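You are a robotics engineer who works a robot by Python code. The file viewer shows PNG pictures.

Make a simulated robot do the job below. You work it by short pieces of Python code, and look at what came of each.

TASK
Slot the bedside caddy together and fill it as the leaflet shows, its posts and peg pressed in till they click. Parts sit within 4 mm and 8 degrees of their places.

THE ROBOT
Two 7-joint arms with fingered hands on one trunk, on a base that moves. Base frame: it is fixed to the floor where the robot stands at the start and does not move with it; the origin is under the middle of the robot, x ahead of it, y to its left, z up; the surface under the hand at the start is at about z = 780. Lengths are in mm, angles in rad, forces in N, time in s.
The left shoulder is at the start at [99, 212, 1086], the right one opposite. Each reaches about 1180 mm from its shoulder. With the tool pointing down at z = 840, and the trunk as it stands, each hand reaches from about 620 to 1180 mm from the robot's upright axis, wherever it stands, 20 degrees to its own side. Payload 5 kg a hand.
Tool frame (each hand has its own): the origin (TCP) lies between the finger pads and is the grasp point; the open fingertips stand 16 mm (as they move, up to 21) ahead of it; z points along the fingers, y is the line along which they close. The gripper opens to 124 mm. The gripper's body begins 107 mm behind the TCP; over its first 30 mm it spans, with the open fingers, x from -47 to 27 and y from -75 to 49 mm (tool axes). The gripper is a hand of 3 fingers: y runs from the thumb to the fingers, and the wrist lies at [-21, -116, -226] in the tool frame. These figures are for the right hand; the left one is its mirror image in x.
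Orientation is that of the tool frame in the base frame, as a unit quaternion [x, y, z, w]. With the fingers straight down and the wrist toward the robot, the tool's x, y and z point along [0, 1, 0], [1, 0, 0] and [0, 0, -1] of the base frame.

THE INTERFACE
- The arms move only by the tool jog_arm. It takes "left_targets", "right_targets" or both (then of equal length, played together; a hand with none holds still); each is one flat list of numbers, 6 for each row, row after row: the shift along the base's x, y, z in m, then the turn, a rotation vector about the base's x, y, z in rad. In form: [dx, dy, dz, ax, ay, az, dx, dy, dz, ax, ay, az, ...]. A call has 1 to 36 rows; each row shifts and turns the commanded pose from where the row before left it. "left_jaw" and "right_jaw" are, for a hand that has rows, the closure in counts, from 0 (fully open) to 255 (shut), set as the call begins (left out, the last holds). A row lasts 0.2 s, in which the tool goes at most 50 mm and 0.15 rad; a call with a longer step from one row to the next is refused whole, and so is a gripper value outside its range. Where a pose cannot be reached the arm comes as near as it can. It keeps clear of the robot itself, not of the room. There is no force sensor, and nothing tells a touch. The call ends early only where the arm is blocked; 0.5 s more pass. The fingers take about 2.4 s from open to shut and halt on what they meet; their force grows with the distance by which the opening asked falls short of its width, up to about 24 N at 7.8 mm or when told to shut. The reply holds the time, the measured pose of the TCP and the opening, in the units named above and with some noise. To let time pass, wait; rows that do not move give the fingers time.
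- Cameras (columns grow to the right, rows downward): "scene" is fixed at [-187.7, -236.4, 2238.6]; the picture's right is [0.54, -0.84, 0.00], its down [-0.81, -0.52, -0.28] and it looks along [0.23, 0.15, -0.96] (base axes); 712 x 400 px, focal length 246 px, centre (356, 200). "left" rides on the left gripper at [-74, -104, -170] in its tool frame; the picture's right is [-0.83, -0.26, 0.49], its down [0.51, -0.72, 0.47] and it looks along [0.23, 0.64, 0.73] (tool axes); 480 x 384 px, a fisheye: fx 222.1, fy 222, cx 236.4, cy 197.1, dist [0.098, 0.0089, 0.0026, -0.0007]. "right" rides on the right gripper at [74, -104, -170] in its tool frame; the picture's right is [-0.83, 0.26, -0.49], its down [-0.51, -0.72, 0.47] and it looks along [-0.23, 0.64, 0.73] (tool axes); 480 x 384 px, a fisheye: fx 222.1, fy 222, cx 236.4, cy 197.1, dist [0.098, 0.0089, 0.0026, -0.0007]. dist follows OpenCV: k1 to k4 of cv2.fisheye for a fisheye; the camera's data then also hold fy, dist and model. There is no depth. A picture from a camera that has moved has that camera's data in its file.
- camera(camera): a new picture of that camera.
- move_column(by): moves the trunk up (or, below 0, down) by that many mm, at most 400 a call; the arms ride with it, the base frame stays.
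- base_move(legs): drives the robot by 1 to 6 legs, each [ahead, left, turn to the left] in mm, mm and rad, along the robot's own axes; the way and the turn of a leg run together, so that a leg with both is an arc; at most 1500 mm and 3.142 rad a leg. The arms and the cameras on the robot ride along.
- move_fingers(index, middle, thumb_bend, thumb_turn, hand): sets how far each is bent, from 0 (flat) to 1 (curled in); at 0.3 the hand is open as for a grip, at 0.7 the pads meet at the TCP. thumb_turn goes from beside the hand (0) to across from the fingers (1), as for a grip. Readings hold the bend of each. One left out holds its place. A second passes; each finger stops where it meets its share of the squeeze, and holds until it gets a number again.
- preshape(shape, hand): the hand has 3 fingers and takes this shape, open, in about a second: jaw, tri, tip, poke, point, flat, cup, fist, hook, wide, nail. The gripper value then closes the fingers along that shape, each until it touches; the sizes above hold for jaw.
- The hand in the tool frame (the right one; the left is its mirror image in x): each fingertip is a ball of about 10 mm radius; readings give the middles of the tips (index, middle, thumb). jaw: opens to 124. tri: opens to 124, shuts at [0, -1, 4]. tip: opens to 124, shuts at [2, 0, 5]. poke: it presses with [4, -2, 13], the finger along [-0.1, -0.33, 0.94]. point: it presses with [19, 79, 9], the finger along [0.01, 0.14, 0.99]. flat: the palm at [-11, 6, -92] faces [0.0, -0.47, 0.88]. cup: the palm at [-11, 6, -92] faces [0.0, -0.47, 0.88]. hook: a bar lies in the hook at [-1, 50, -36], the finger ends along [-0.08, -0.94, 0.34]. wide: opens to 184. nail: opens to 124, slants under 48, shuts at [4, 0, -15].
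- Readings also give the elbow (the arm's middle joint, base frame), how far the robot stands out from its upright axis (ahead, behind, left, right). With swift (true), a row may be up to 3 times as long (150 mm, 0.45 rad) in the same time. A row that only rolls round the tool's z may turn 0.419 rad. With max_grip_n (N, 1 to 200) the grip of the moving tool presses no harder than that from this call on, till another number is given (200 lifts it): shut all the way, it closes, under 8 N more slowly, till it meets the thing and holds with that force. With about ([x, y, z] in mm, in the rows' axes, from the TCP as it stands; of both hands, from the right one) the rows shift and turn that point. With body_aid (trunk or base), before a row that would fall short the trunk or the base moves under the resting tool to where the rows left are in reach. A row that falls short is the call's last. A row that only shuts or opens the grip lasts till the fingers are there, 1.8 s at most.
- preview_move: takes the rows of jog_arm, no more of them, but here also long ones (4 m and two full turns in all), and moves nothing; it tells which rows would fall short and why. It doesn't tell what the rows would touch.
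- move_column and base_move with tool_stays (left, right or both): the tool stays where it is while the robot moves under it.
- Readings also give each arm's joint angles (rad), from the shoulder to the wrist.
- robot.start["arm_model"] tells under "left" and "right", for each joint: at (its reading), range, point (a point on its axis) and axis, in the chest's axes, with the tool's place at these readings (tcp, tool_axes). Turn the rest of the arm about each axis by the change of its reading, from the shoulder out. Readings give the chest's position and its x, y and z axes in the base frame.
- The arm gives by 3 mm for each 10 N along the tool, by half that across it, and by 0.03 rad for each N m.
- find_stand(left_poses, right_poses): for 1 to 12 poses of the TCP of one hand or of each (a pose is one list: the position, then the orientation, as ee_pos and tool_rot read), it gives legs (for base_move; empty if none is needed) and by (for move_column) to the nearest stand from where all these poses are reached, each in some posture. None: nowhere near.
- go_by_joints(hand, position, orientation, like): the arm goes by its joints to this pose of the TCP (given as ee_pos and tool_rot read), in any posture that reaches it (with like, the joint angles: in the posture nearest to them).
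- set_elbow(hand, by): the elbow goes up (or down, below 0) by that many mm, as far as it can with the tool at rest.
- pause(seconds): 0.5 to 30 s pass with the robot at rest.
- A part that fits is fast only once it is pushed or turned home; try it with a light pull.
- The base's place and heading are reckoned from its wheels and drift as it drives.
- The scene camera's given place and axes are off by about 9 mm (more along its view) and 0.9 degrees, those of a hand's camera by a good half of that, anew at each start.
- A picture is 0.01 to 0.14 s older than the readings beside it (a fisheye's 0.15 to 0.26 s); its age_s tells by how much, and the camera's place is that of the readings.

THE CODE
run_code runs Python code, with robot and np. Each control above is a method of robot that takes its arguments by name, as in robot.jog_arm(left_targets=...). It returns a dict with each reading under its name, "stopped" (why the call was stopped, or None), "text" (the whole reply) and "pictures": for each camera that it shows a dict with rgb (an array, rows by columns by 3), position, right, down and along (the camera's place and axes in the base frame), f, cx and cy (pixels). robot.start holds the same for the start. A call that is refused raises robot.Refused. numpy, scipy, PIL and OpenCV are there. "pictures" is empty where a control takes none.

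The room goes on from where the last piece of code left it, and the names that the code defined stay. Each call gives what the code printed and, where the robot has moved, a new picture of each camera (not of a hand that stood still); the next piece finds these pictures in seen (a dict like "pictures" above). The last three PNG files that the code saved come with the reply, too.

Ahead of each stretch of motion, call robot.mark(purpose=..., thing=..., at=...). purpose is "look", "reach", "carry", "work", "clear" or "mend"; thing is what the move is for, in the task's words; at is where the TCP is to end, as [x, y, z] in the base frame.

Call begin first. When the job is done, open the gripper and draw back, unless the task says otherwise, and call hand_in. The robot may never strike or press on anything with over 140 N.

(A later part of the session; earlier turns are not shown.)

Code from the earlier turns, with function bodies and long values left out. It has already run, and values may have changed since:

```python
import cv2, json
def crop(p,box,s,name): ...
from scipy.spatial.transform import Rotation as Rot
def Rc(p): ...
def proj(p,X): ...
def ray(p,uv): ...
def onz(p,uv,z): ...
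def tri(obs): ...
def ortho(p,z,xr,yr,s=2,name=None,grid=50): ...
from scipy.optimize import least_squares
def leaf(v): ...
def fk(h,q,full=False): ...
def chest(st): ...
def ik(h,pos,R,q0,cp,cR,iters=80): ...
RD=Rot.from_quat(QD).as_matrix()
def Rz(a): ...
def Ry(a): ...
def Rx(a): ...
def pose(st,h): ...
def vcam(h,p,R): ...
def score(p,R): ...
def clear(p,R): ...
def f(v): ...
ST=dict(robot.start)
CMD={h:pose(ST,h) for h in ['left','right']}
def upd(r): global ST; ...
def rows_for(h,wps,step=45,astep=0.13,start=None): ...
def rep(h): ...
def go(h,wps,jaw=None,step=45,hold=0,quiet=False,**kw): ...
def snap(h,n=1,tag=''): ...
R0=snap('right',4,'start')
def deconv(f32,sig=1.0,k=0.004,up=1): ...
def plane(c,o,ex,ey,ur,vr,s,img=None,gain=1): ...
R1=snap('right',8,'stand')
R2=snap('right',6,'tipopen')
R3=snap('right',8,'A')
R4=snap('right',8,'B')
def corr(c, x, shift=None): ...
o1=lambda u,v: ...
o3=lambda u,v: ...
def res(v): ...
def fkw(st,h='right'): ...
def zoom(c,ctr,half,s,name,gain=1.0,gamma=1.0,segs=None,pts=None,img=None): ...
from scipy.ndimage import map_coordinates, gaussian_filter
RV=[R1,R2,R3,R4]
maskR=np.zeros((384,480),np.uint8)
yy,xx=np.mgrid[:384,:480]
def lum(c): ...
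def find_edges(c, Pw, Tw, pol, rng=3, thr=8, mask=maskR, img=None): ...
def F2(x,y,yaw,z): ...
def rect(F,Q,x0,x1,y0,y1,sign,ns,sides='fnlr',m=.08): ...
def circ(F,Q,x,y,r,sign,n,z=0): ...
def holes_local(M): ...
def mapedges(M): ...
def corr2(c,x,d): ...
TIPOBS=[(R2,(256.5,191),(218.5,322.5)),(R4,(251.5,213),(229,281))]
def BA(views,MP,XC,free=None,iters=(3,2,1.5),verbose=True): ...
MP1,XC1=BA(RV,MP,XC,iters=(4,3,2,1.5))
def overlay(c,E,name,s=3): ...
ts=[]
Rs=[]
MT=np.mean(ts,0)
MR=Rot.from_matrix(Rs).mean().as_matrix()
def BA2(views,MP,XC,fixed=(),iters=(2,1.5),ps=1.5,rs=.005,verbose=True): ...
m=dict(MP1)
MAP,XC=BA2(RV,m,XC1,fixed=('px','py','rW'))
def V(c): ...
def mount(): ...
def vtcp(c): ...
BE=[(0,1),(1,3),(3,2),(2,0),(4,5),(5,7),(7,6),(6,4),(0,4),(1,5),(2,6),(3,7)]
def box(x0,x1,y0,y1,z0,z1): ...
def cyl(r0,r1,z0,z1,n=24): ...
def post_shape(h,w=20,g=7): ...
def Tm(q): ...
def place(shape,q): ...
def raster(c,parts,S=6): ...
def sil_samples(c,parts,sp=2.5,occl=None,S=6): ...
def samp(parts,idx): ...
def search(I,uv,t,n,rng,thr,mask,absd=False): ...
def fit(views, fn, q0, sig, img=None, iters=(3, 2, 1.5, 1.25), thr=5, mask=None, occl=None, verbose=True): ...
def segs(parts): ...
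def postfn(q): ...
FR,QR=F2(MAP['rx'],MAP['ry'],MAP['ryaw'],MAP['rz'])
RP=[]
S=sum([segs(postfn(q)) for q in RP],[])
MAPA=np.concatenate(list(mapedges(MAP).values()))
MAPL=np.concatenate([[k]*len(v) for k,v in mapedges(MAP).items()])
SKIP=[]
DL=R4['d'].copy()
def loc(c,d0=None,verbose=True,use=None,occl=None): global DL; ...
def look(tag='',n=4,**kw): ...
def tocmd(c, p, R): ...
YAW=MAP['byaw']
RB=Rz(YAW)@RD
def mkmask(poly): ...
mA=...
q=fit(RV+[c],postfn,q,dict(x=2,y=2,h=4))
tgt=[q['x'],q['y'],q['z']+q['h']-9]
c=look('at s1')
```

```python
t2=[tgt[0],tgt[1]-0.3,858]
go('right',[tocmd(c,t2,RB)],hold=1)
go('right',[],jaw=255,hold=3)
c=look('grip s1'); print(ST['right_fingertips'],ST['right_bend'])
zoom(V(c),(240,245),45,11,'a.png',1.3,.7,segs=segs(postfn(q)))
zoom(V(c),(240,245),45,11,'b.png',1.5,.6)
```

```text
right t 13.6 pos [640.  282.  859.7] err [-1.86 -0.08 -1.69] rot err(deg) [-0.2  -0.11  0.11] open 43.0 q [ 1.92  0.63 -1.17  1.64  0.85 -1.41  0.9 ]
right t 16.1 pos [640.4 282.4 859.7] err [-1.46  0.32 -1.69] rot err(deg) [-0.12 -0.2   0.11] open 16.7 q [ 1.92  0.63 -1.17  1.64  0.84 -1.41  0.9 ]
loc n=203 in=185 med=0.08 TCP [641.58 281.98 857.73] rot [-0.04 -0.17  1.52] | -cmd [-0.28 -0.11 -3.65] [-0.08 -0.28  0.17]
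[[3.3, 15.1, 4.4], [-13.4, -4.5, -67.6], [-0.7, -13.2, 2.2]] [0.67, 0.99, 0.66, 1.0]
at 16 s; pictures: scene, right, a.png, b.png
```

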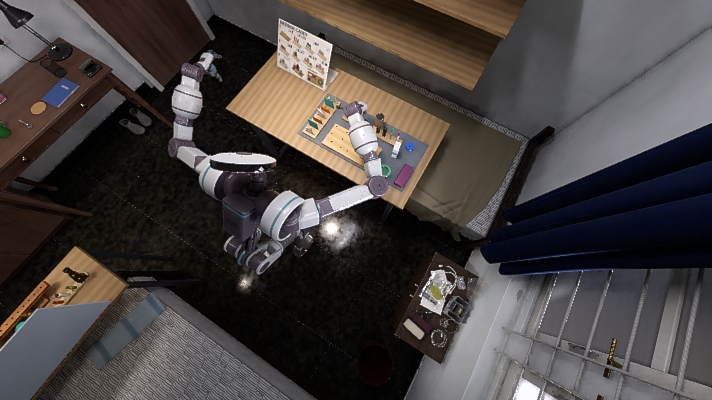

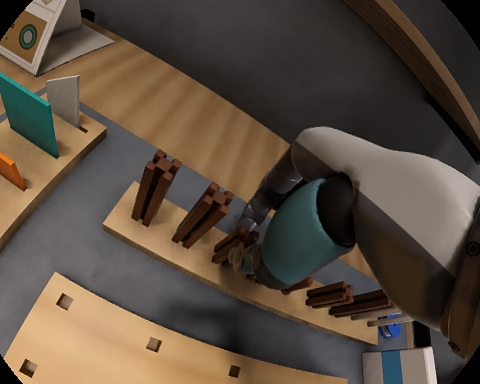

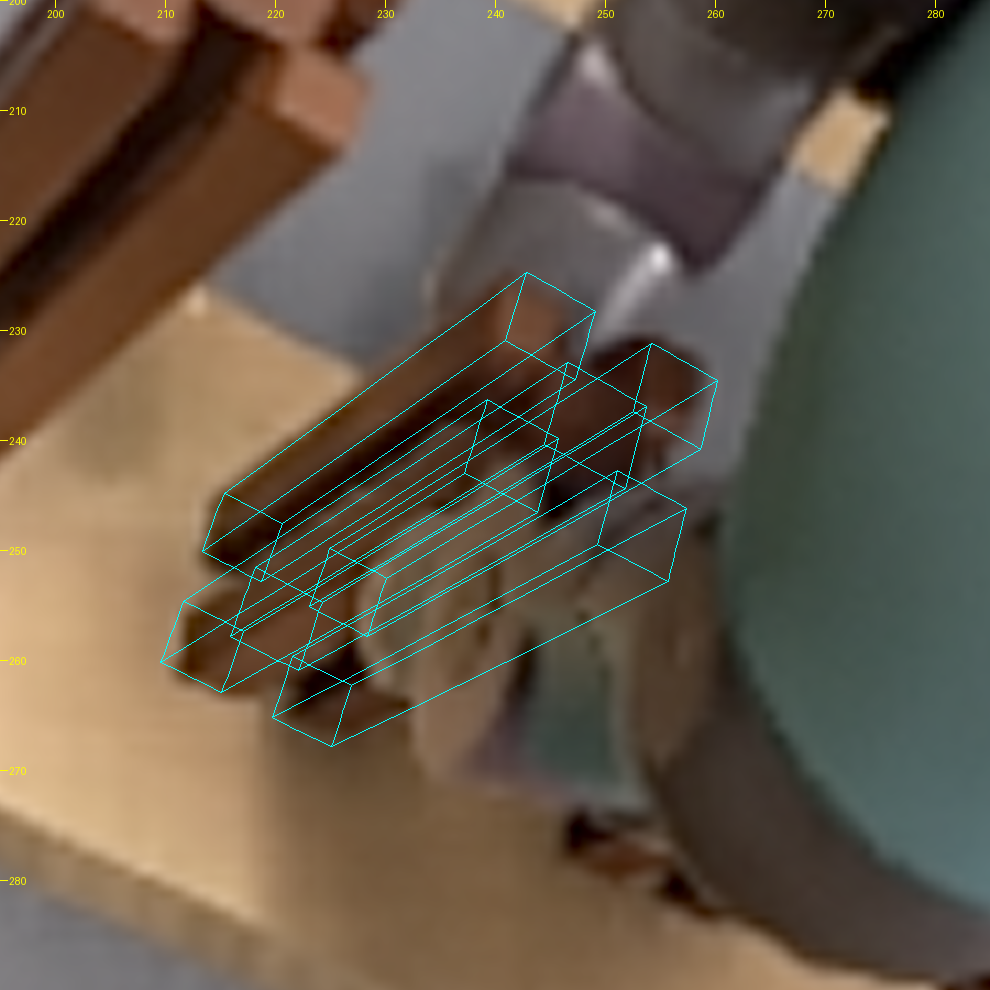

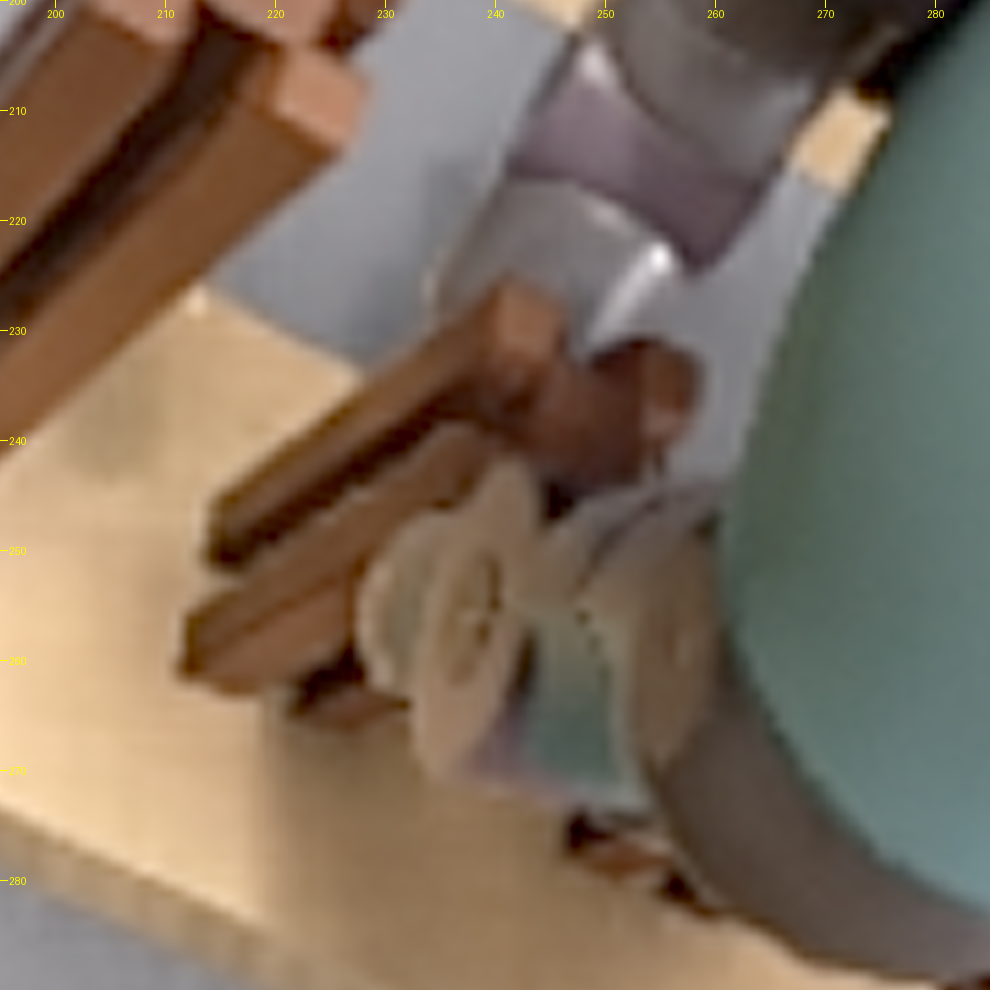

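```python
mG=mkmask([[480,180],[420,152],[340,123],[305,124],[285,143],[240,205],[231,222],[233,230],[238,224],[246,224],[250,229],[262,226],[259,243],[245,245],[243,240],[236,242],[229,247],[226,256],[228,263],[232,265],[233,273],[250,277],[262,288],[295,292],[330,275],[356,270],[385,305],[440,340],[440,384],[480,384]])
c['mask']=mG; cg=c
qg=fit([c],postfn,dict(q,h=60),dict(x=2,y=2,yaw=.2,ax=.03,ay=.03))
def inhand(c,q):
    p,R=vtcp(c); return R.T@(np.array([q['x'],q['y'],q['z']])-p), R.T@Tm(q)
def world(c,ih,q0={}):
    p,R=vtcp(c); return setq(p+R@ih[0],R@ih[1],q0)
def setq(o,Ro,q0={}):
    z=Ro[:,2]; ax=np.cross([0,0,1],z); s=np.linalg.norm(ax); rv=ax/max(s,1e-9)*np.arctan2(s,z[2])
    Y=Rot.from_rotvec(rv).as_matrix().T@Ro
    return dict(q0,x=o[0],y=o[1],z=o[2],ax=rv[0],ay=rv[1],yaw=np.arctan2(Y[1,0],Y[0,0]))
IH=inhand(c,qg); print(IH)
FB,QB=F2(MAP['bx'],MAP['by'],MAP['byaw'],MAP['bz']); HL={k:FB([*v,0]) for k,v in holes_local(MAP).items()}; print(HL)
def tcp_for(ih,o,Ro):
    R=Ro@ih[1].T; return np.array(o)-R@ih[0],R
zoom(V(c),(240,245),45,11,'a.png',1.3,.7,segs=segs(postfn(qg)))
```

```text
x=641.85(0.17) y=282.78(0.13) yaw=10.25(0.73) ax=0.09(0.26) ay=0.43(0.34) | n [53] med [0.13]
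(array([ 0.84,  0.15, 49.69]), array([[ 0.15,  0.99, -0.  ],
       [ 0.99, -0.15,  0.01],
       [ 0.01, -0.  , -1.  ]]))
{'h11': array([531.23, 393.34, 812.49]), 'h12': array([533.58, 311.38, 812.49]), 'h13': array([535.92, 229.41, 812.49]), 'h21': array([473.26, 391.69, 812.49]), 'h22': array([475.6 , 309.72, 812.49]), 'h23': array([477.94, 227.75, 812.49]), 'hp': array([419.29, 357.81, 812.49])}
at 16 s; pictures: a.png
```

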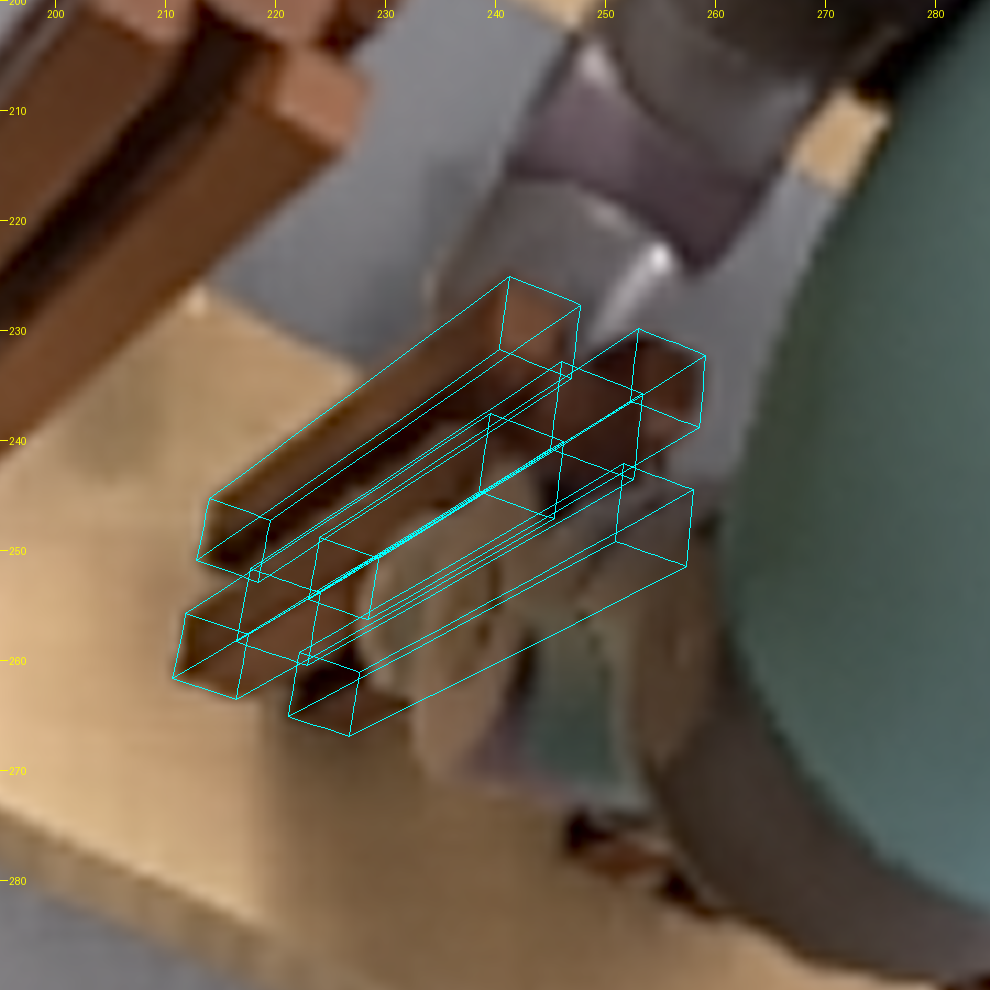

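```python
hp=HL['h21']; pT,RT=tcp_for(IH,hp+[0,0,26],Rz(YAW))
robot.mark(purpose='carry',thing='short post',at=list(map(float,pT-[0,0,26])))
p0,R0_=CMD['right']; pc,Rk=tocmd(c,pT,RT)
go('right',[(p0+[0,0,16],None,8),(p0+[0,0,40],None,24),(p0+[-50,10,45],None),(pc+[15,-10,4],Rk),(pc,Rk,12)],hold=2)
c=snap('right',6,'hover h21'); c['cmd']=CMD['right']; c['mask']=mG; loc(c); print(ST['right_fingertips'])
qq=fit([c],postfn,world(c,IH,qg),dict(x=2,y=2,z=.5,yaw=.2,ax=.05,ay=.05)); print(hp)
zoom(V(c),(225,255),40,13,'a.png',1.2,.8,segs=segs(postfn(qq)),pts=[hp]);zoom(V(c),(225,255),40,13,'b.png',1.2,.7)
```

```text
right t 18.9 pos [470.8 391.8 893.1] err [-1.99  0.62  1.27] rot err(deg) [0.09 0.15 0.45] open 15.3 q [ 1.94  0.53 -1.2   2.04  0.79 -1.82  1.38]
loc n=346 in=285 med=0.11 TCP [472.01 391.8  891.11] rot [ 0.01 -0.31 -6.83] | -cmd [-0.79  0.63 -0.72] [ 0.09 -0.01  0.44]
[[2.7, 14.5, 4.1], [-12.8, -3.0, -69.9], [0.3, -11.6, 2.1]]
x=471.48(0.25) y=392.00(0.21) z=841.54(0.46) yaw=-10.28(0.87) ax=-1.50(0.34) ay=2.89(0.39) | n [43] med [0.09]
[473.26 391.69 812.49]
at 19 s; pictures: scene, right, a.png, b.png
```

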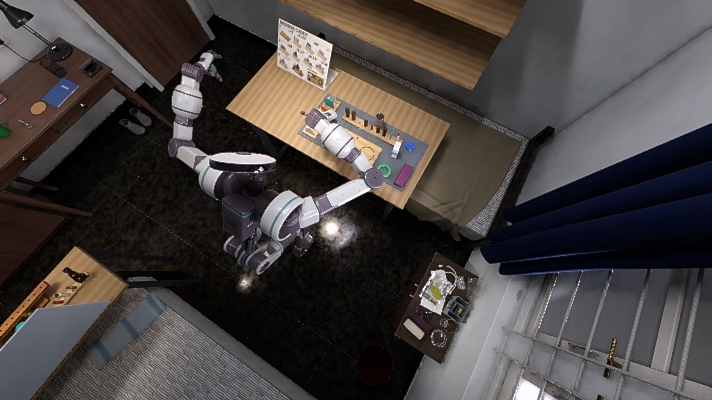

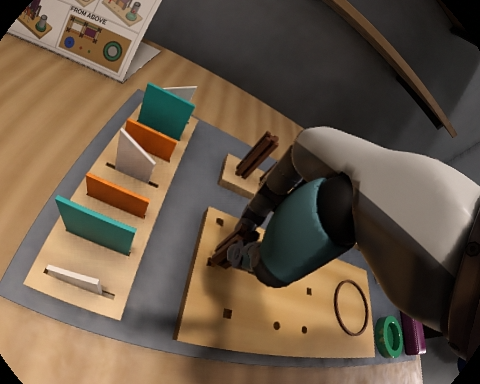

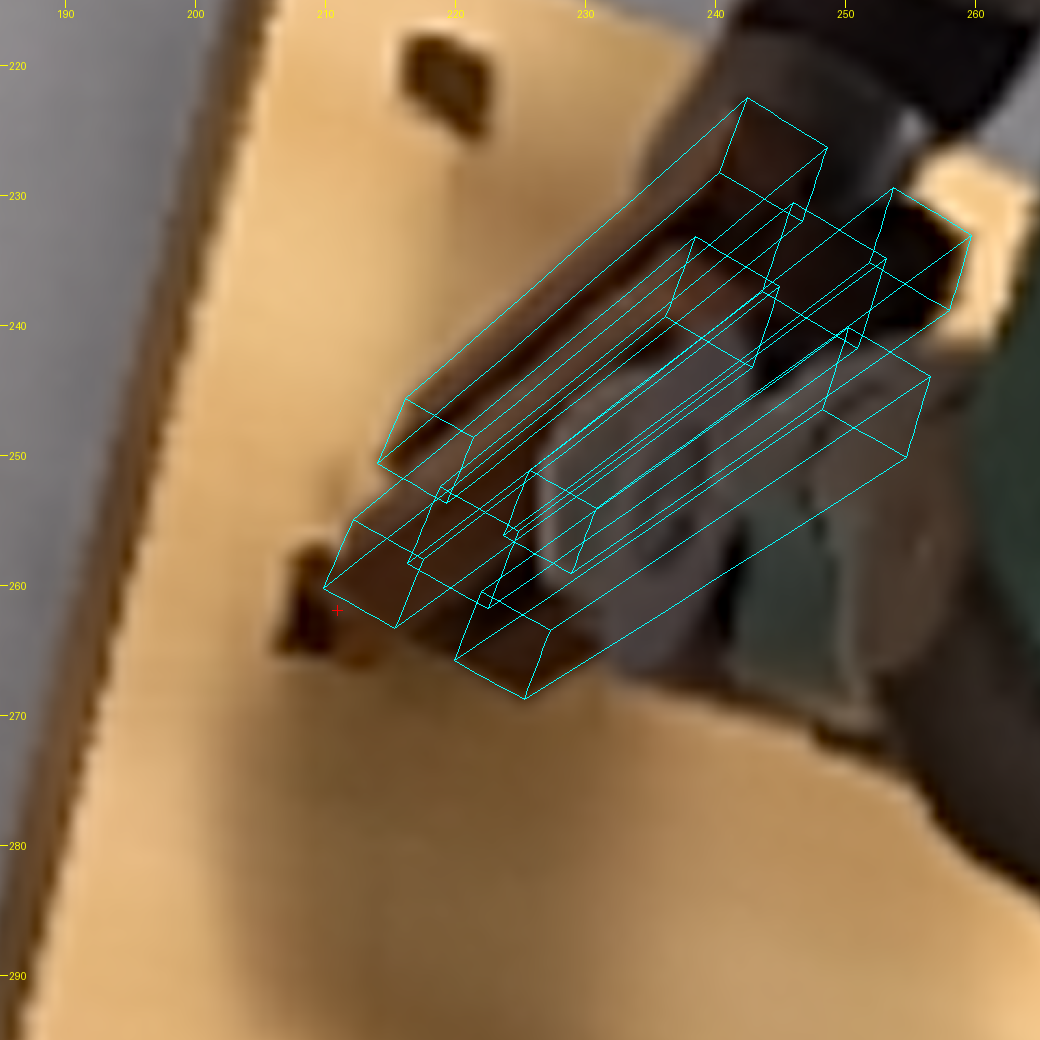

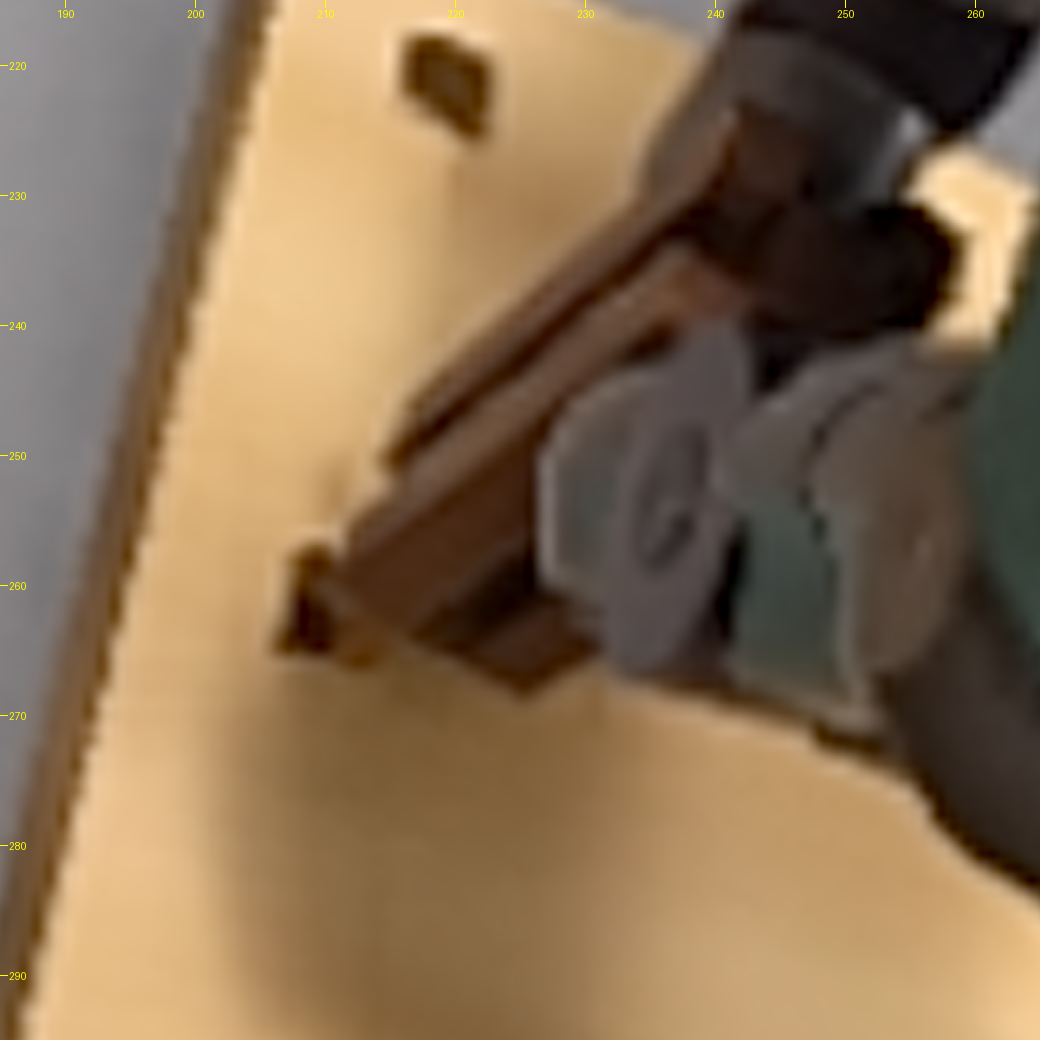

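```python
def groove_pts(q,cam,faces=None):
    R=Tm(q);o=np.array([q['x'],q['y'],q['z']]); out=[]; fs=[]
    zs=np.arange(3,q['h']-6,2.5)
    for k,(nx,ny) in enumerate([(1,0),(-1,0),(0,1),(0,-1)]):
        nv=np.array([nx,ny,0.]); tv=np.array([-ny,nx,0.])
        if faces is None:
            d=cam-o; d[2]=0
            if (R@nv)@d/np.linalg.norm(d)<.25: continue
        elif k not in faces: continue
        fs.append(k)
        for s in(-1,1):
            Pl=nv*q['w']/2+tv*s*q['g']/2+np.outer(zs,[0,0,1]); out.append(np.c_[o+Pl@R.T,np.tile(R[:,2],(len(zs),1)),np.tile(R@tv*s,(len(zs),1))])
    return np.concatenate(out),fs
def fitpost(c,q0,sig,iters=(3,2,1.5,1.25,1.25),verbose=True,prior=None):
    keys=list(sig); q=dict(q0); v=V(c); m=c.get('mask',maskR)
    I=np.sqrt(np.maximum(lum(c),0)/255)*255
    for rg in iters:
        parts=postfn(q); idx,uv,t,n=sil_samples(v,parts,sp=1.8); ok,w=search(I,uv,t,n,rg,4,m); idx,w,n=idx[ok],w[ok],n[ok]
        G,fs=groove_pts(q,v['position']); ok2,w2,n2=find_edges(v,G[:,:3],G[:,3:6],G[:,6:],rng=min(rg,2),thr=5,mask=m,img=I); w2=w2[ok2];n2=n2[ok2]
        def res(x):
            qq=dict(q); qq.update(zip(keys,x))
            r=np.r_[((proj(v,samp(postfn(qq),idx)[0])-w)*n).sum(1)/(.3*max(1,rg-.5)),((proj(v,groove_pts(qq,None,fs)[0][ok2,:3])-w2)*n2).sum(1)/(.45*max(1,rg-.5))]
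            return np.r_[np.sign(r)*np.sqrt(np.log1p(r*r)),[(qq[k]-q0[k])/sig[k] for k in keys],prior(qq) if prior else []]
        r=least_squares(res,[q[k] for k in keys],x_scale=[sig[k] for k in keys],max_nfev=30); q.update(zip(keys,map(float,r.x)))
    sd=np.sqrt(np.diag(np.linalg.inv(r.jac.T@r.jac))); ang=lambda k:k in('yaw','ax','ay')
    if verbose: print(' '.join(f"{k}={np.degrees(q[k]) if ang(k) else q[k]:.2f}({np.degrees(s) if ang(k) else s:.2f})" for k,s in zip(keys,sd)),'| n',len(idx),ok2.sum(),'cost',round(r.cost,1))
    return q
# test on posts standing in the rack (truth: upright, yaw 1.66)
for cc in (R4,cg):
    for i in (0,1): fitpost(cc,RP[i],dict(x=2,y=2,z=.5,yaw=.2,ax=.05,ay=.05))
mG=mkmask([[480,180],[420,152],[340,123],[305,124],[285,143],[240,205],[231,222],[232,233],[240,228],[250,229],[254,226],[262,226],[260,241],[245,241],[241,237],[234,241],[227,243],[224,252],[225,261],[231,263],[232,273],[250,277],[262,288],[295,292],[330,275],[356,270],[385,305],[440,340],[440,384],[480,384]])
c['mask']=mG
SP=dict(x=2,y=2,z=.5,yaw=.2,ax=.05,ay=.05)
q1=fitpost(c,qq,SP); q2=fitpost(c,world(c,IH,qg),SP); print(inhand(c,q1))
zoom(V(c),(232,248),32,16,'a.png',1.4,.7,segs=segs(postfn(q1)),pts=[hp])
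```

```text
x=639.03(0.18) y=376.45(0.13) z=807.99(0.43) yaw=1.05(0.38) ax=-0.10(0.12) ay=-0.08(0.17) | n 115 107 cost 51.1
x=640.42(2.00) y=329.77(2.00) z=808.04(0.50) yaw=1.66(11.46) ax=0.00(2.86) ay=0.00(2.86) | n 0 0 cost 0.0
x=639.31(0.20) y=376.71(0.06) z=807.34(0.37) yaw=0.57(0.22) ax=0.05(0.07) ay=0.30(0.19) | n 166 39 cost 53.9
x=640.34(0.19) y=329.60(0.06) z=808.06(0.34) yaw=1.27(0.24) ax=0.13(0.07) ay=0.11(0.18) | n 155 111 cost 85.7
x=471.58(0.22) y=391.84(0.18) z=841.64(0.44) yaw=-11.64(0.43) ax=-2.33(0.26) ay=2.41(0.35) | n 60 47 cost 18.6
x=471.65(0.22) y=391.79(0.18) z=841.53(0.44) yaw=-11.57(0.43) ax=-2.32(0.26) ay=2.43(0.35) | n 60 47 cost 19.5
(array([-0.04, -0.69, 49.47]), array([[-0.08,  1.  ,  0.05],
       [ 1.  ,  0.08,  0.04],
       [ 0.04,  0.05, -1.  ]]))
at 19 s; pictures: a.png
```

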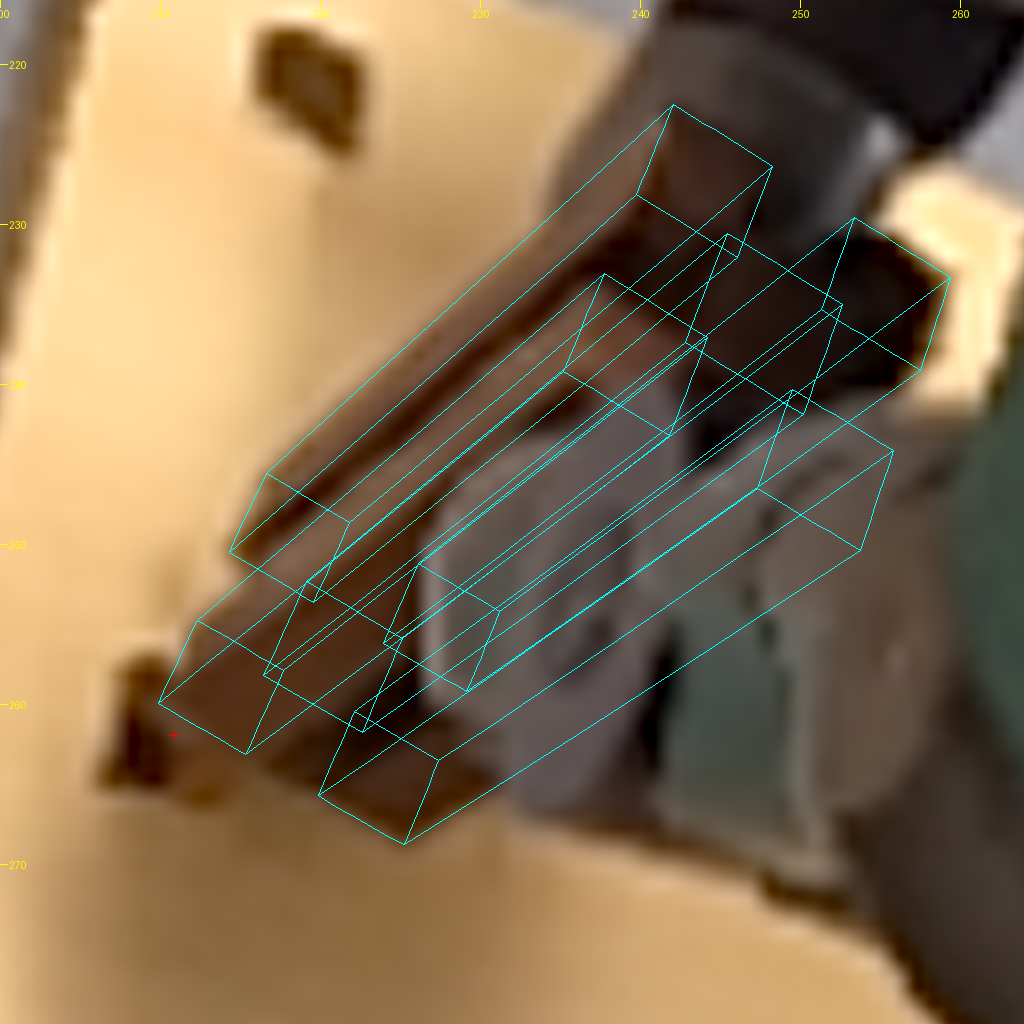

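```python
IH=inhand(c,q1)
pT,RT=tcp_for(IH,hp+[0,0,18],Rz(YAW))
go('right',[tocmd(c,pT,RT)],step=10,hold=2)
def lookpost(tag,ih,q0,mask=None,n=6,sig=None):
    c=snap('right',n,tag); c['cmd']=CMD['right']; c['mask']=mG if mask is None else mask; loc(c); print(ST['right_fingertips'])
    q=fitpost(c,world(c,ih,q0),sig or SP); print('in hand',inhand(c,q)[0]); return c,q
c,q1=lookpost('low h21',IH,q1); print(hp)
zoom(V(c),(232,248),32,16,'a.png',1.4,.7,segs=segs(postfn(q1)),pts=[hp])
```

```text
right t 20.0 pos [471.6 390.  880.9] err [-1.3   1.31  0.29] rot err(deg) [0.07 0.17 0.25] open 15.3 q [ 1.9   0.62 -1.19  2.08  0.81 -1.59  1.2 ]
loc n=290 in=255 med=0.08 TCP [472.38 390.52 880.18] rot [ 2.77 -2.35  6.5 ] | -cmd [-0.52  1.83 -0.43] [ 0.09 -0.08  0.5 ]
[[2.7, 14.5, 4.1], [-12.8, -3.0, -69.9], [0.3, -11.6, 2.1]]
x=473.54(0.27) y=392.83(0.12) z=830.79(0.44) yaw=1.88(0.44) ax=-0.04(0.20) ay=0.03(0.38) | n 59 33 cost 17.4
in hand [-0.1  -0.74 49.45]
[473.26 391.69 812.49]
at 20 s; pictures: scene, right, a.png
```

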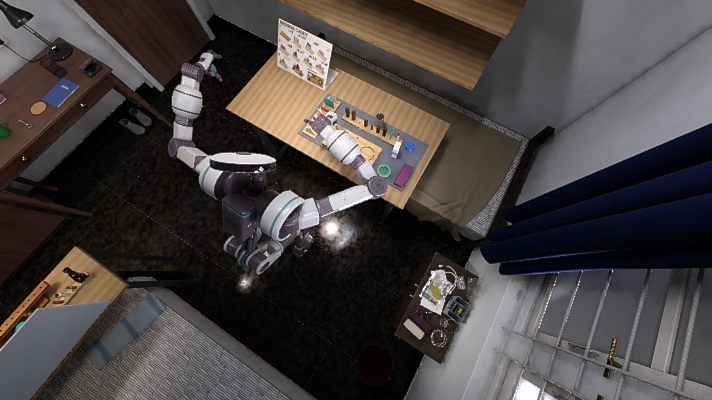

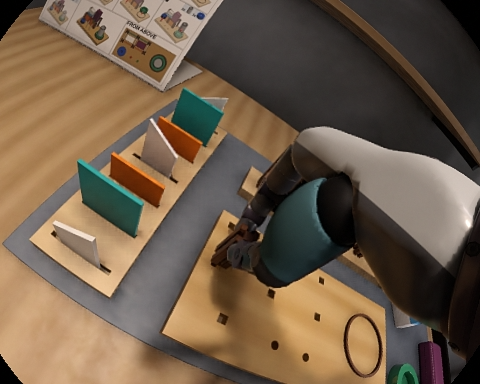

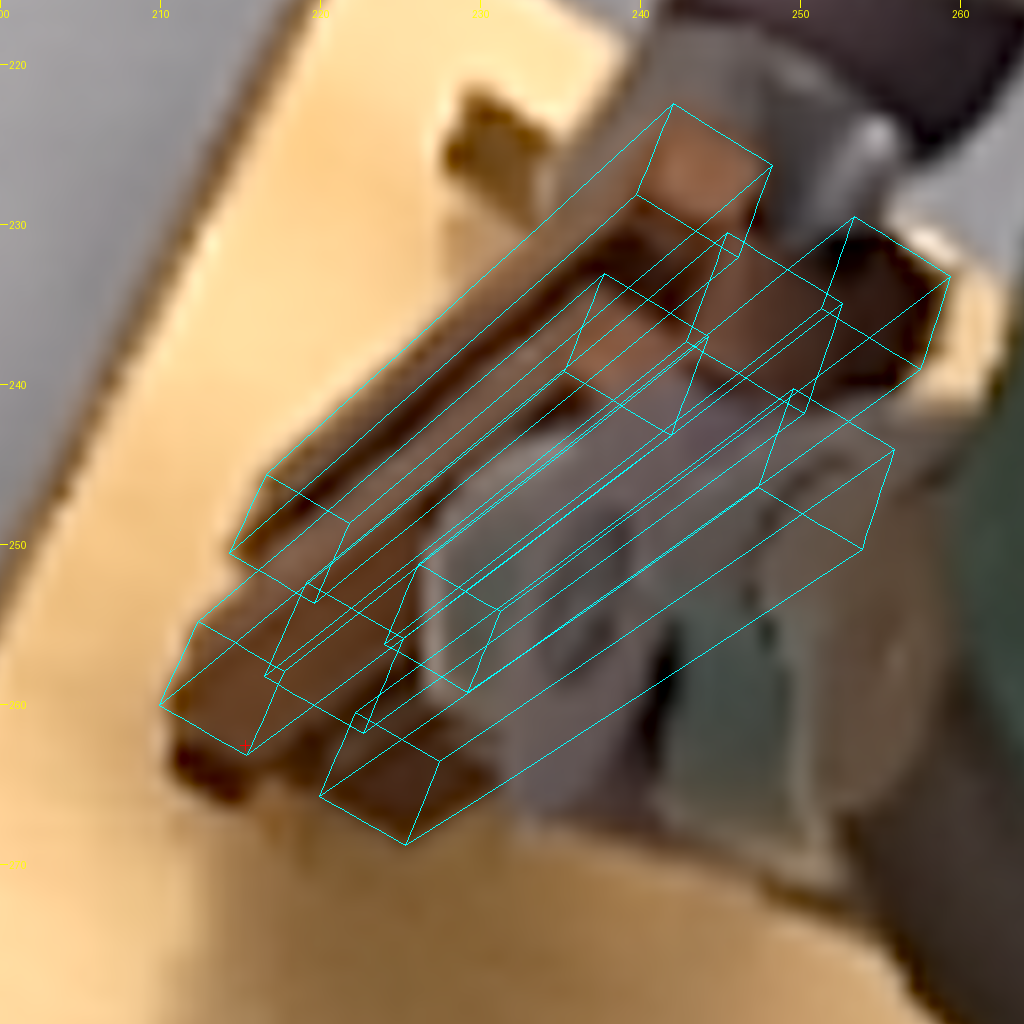

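```python
IH=inhand(c,q1)
pT,RT=tcp_for(IH,hp+[0,0,17],Rz(YAW)); pc,Rk=tocmd(c,pT,RT)
robot.mark(purpose='work',thing='short post',at=list(map(float,pT-[0,0,17])))
go('right',[(pc,Rk),(pc,Rk),(pc-[0,0,11],Rk,3)],hold=2)
c,q1=lookpost('half h21',IH,q1); print(hp)
zoom(V(c),(232,248),32,16,'a.png',1.4,.7,segs=segs(postfn(q1)),pts=[hp])
```

```text
right t 21.7 pos [471.1 388.8 868.3] err [-1.48  1.29 -0.  ] rot err(deg) [ 0.28  0.14 -0.07] open 15.3 q [ 1.88  0.62 -1.2   2.09  0.79 -1.59  1.21]
loc n=265 in=231 med=0.08 TCP [472.58 388.66 867.08] rot [ 2.89 -2.35  5.92] | -cmd [-0.01  1.15 -1.23] [ 0.18 -0.04  0.17]
[[2.7, 14.5, 4.1], [-12.8, -3.0, -69.9], [0.3, -11.6, 2.1]]
x=473.65(0.25) y=391.17(0.12) z=817.77(0.44) yaw=1.24(0.43) ax=0.16(0.20) ay=0.07(0.35) | n 64 33 cost 17.3
in hand [ 0.   -0.83 49.38]
[473.26 391.69 812.49]
at 22 s; pictures: scene, right, a.png
```

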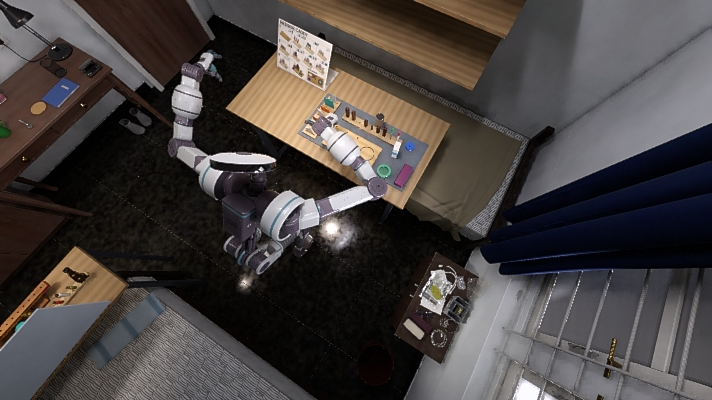

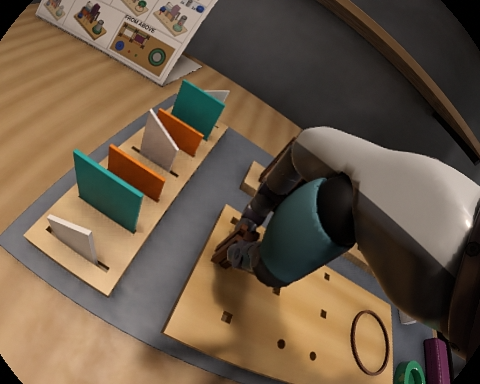

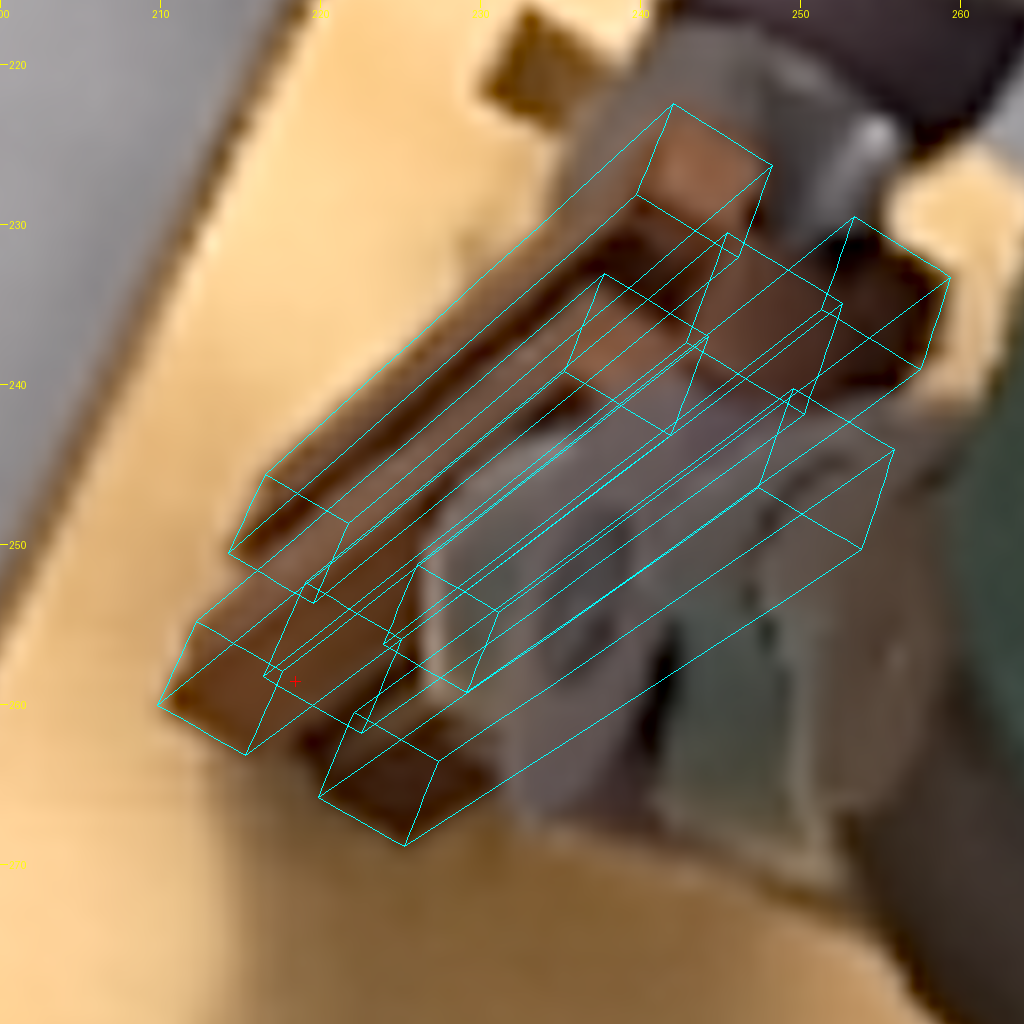

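```python
IH=inhand(c,q1); zseat=CMD['right'][0][2]-(q1['z']-hp[2]); print(zseat)
p0,Rk=CMD['right']; p1=p0+[-0.3,0.4,0]; p1[2]=zseat-6
go('right',[(p1,Rk,2.5)],hold=2)
c,q1=lookpost('press h21',IH,q1,sig=dict(SP,z=3)); print(hp)
zoom(V(c),(232,248),32,16,'a.png',1.4,.7,segs=segs(postfn(q1)),pts=[hp])
```

```text
863.0257149383159
right t 23.2 pos [471.3 389.3 861.7] err [-0.98  1.39  4.67] rot err(deg) [ 0.21 -0.11  0.01] open 15.4 q [ 1.87  0.62 -1.2   2.09  0.77 -1.58  1.21]
loc n=254 in=228 med=0.09 TCP [472.87 389.19 860.46] rot [ 2.97 -2.58  5.88] | -cmd [0.59 1.28 3.43] [ 0.27 -0.26  0.13]
[[2.7, 14.5, 4.1], [-12.8, -3.0, -69.9], [0.3, -11.6, 2.1]]
x=473.42(0.43) y=391.57(0.18) z=812.83(0.87) yaw=1.15(0.41) ax=-0.35(0.23) ay=-0.41(0.47) | n 63 37 cost 16.6
in hand [-0.04 -1.47 47.67]
[473.26 391.69 812.49]
at 23 s; pictures: scene, right, a.png
```

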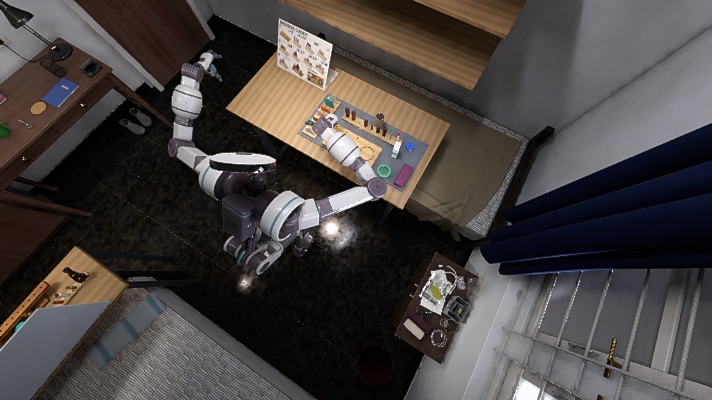

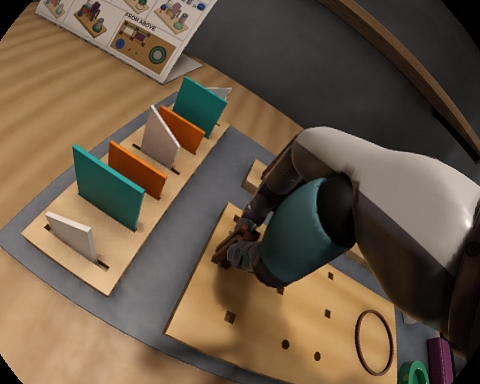

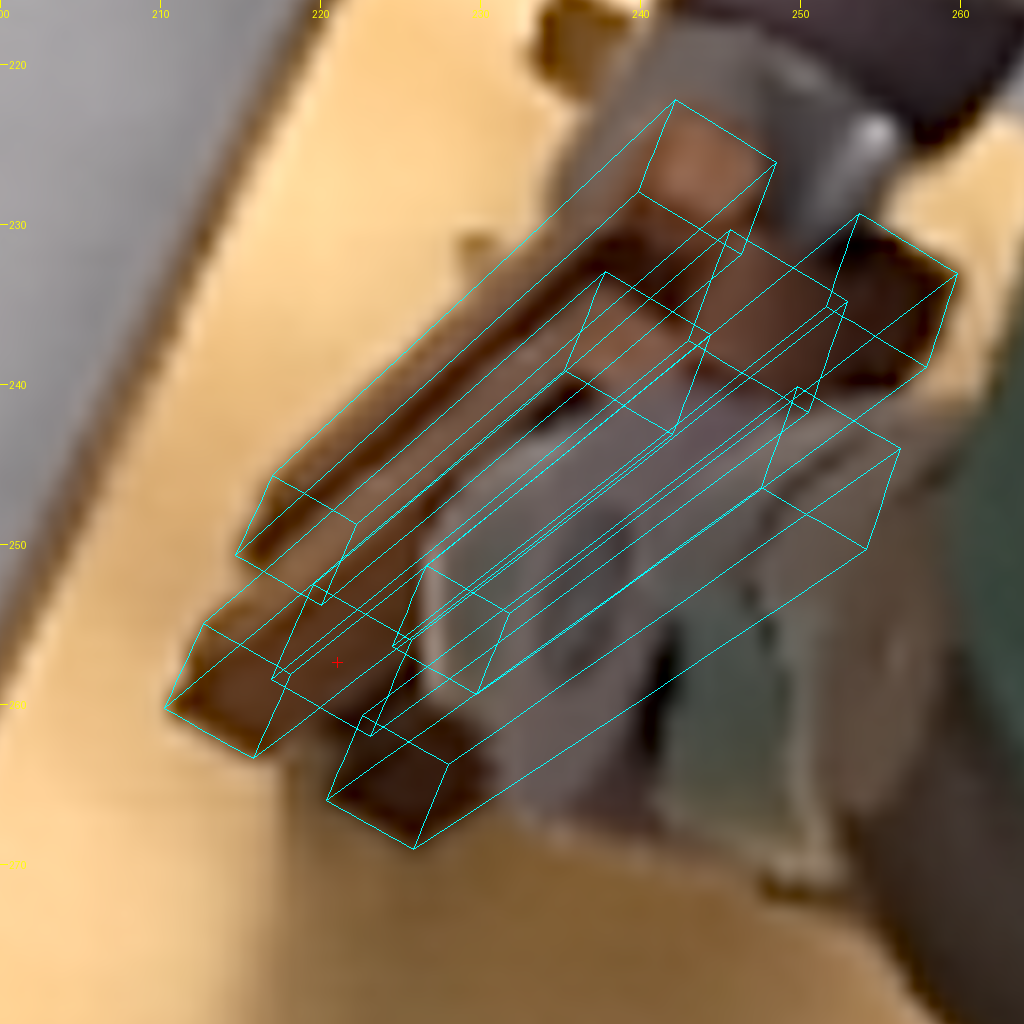

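```python
IH=inhand(c,q1); p0,Rk=CMD['right']
go('right',[(p0-[0,0,4],Rk,2.5)],hold=1)
c,q1=lookpost('press2 h21',IH,q1,sig=dict(SP,z=3)); ca=c
zt=vtcp(c)[0][2]
p1=p0.copy(); p1[2]=zt+1.2+2.5
go('right',[(p1,Rk,4)],hold=2)
c,q1=lookpost('pull h21',IH,q1,sig=dict(SP,z=3))
def loc2(c):
    d=c['d'].copy(); out=[]
    for use in (['rack','prack','mat'],['board','h11','h12','h13','h21','h22','h23','hp','p1','p2']):
        loc(c,d0=d,use=use)
    c['d']=d
loc2(ca);loc2(c)
zoom(V(c),(232,248),32,16,'a.png',1.4,.7,segs=segs(postfn(q1)),pts=[hp])
```

```text
right t 23.9 pos [471.  388.4 861. ] err [-1.28  0.49  7.97] rot err(deg) [ 0.23 -0.43 -0.08] open 15.6 q [ 1.87  0.62 -1.2   2.09  0.76 -1.58  1.22]
loc n=254 in=231 med=0.09 TCP [472.9  389.15 860.22] rot [ 3.   -2.69  5.86] | -cmd [0.62 1.23 7.19] [ 0.3  -0.37  0.11]
[[4.2, 14.2, 3.7], [-12.8, -3.0, -69.9], [1.4, -11.8, 2.2]]
x=473.53(0.41) y=391.51(0.17) z=812.71(0.83) yaw=1.28(0.40) ax=-0.64(0.23) ay=-0.53(0.45) | n 63 33 cost 11.1
in hand [-0.07 -1.49 47.55]
right t 25.0 pos [470.9 386.8 862.7] err [-1.38 -1.11 -1.22] rot err(deg) [ 0.12  0.13 -0.07] open 14.8 q [ 1.87  0.62 -1.19  2.09  0.77 -1.59  1.21]
loc n=261 in=228 med=0.10 TCP [472.97 388.19 861.08] rot [ 2.85 -2.29  5.79] | -cmd [ 0.68  0.28 -2.84] [0.14 0.03 0.04]
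[[4.2, 14.2, 3.7], [-12.8, -3.0, -69.9], [1.4, -11.8, 2.2]]
x=473.58(0.42) y=391.59(0.17) z=812.55(0.86) yaw=0.83(0.42) ax=-0.38(0.23) ay=-0.09(0.45) | n 67 30 cost 18.0
in hand [ 1.   -1.1  48.63]
loc n=144 in=125 med=0.07 TCP [472.04 389.15 860.35] rot [ 2.96 -2.75  5.85] | -cmd [-0.25  1.24 -3.57] [ 0.26 -0.43  0.09]
loc n=108 in=105 med=0.10 TCP [472.68 389.13 860.47] rot [ 3.05 -2.81  5.89] | -cmd [ 0.4   1.22 -3.45] [ 0.36 -0.49  0.14]
loc n=146 in=128 med=0.08 TCP [472.09 388.24 861.24] rot [ 2.79 -2.35  5.78] | -cmd [-0.19  0.33 -2.67] [ 0.08 -0.04  0.02]
loc n=114 in=106 med=0.10 TCP [472.81 388.14 861.23] rot [ 2.89 -2.44  5.8 ] | -cmd [ 0.53  0.23 -2.69] [ 0.18 -0.12  0.05]
at 25 s; pictures: scene, a.png
```

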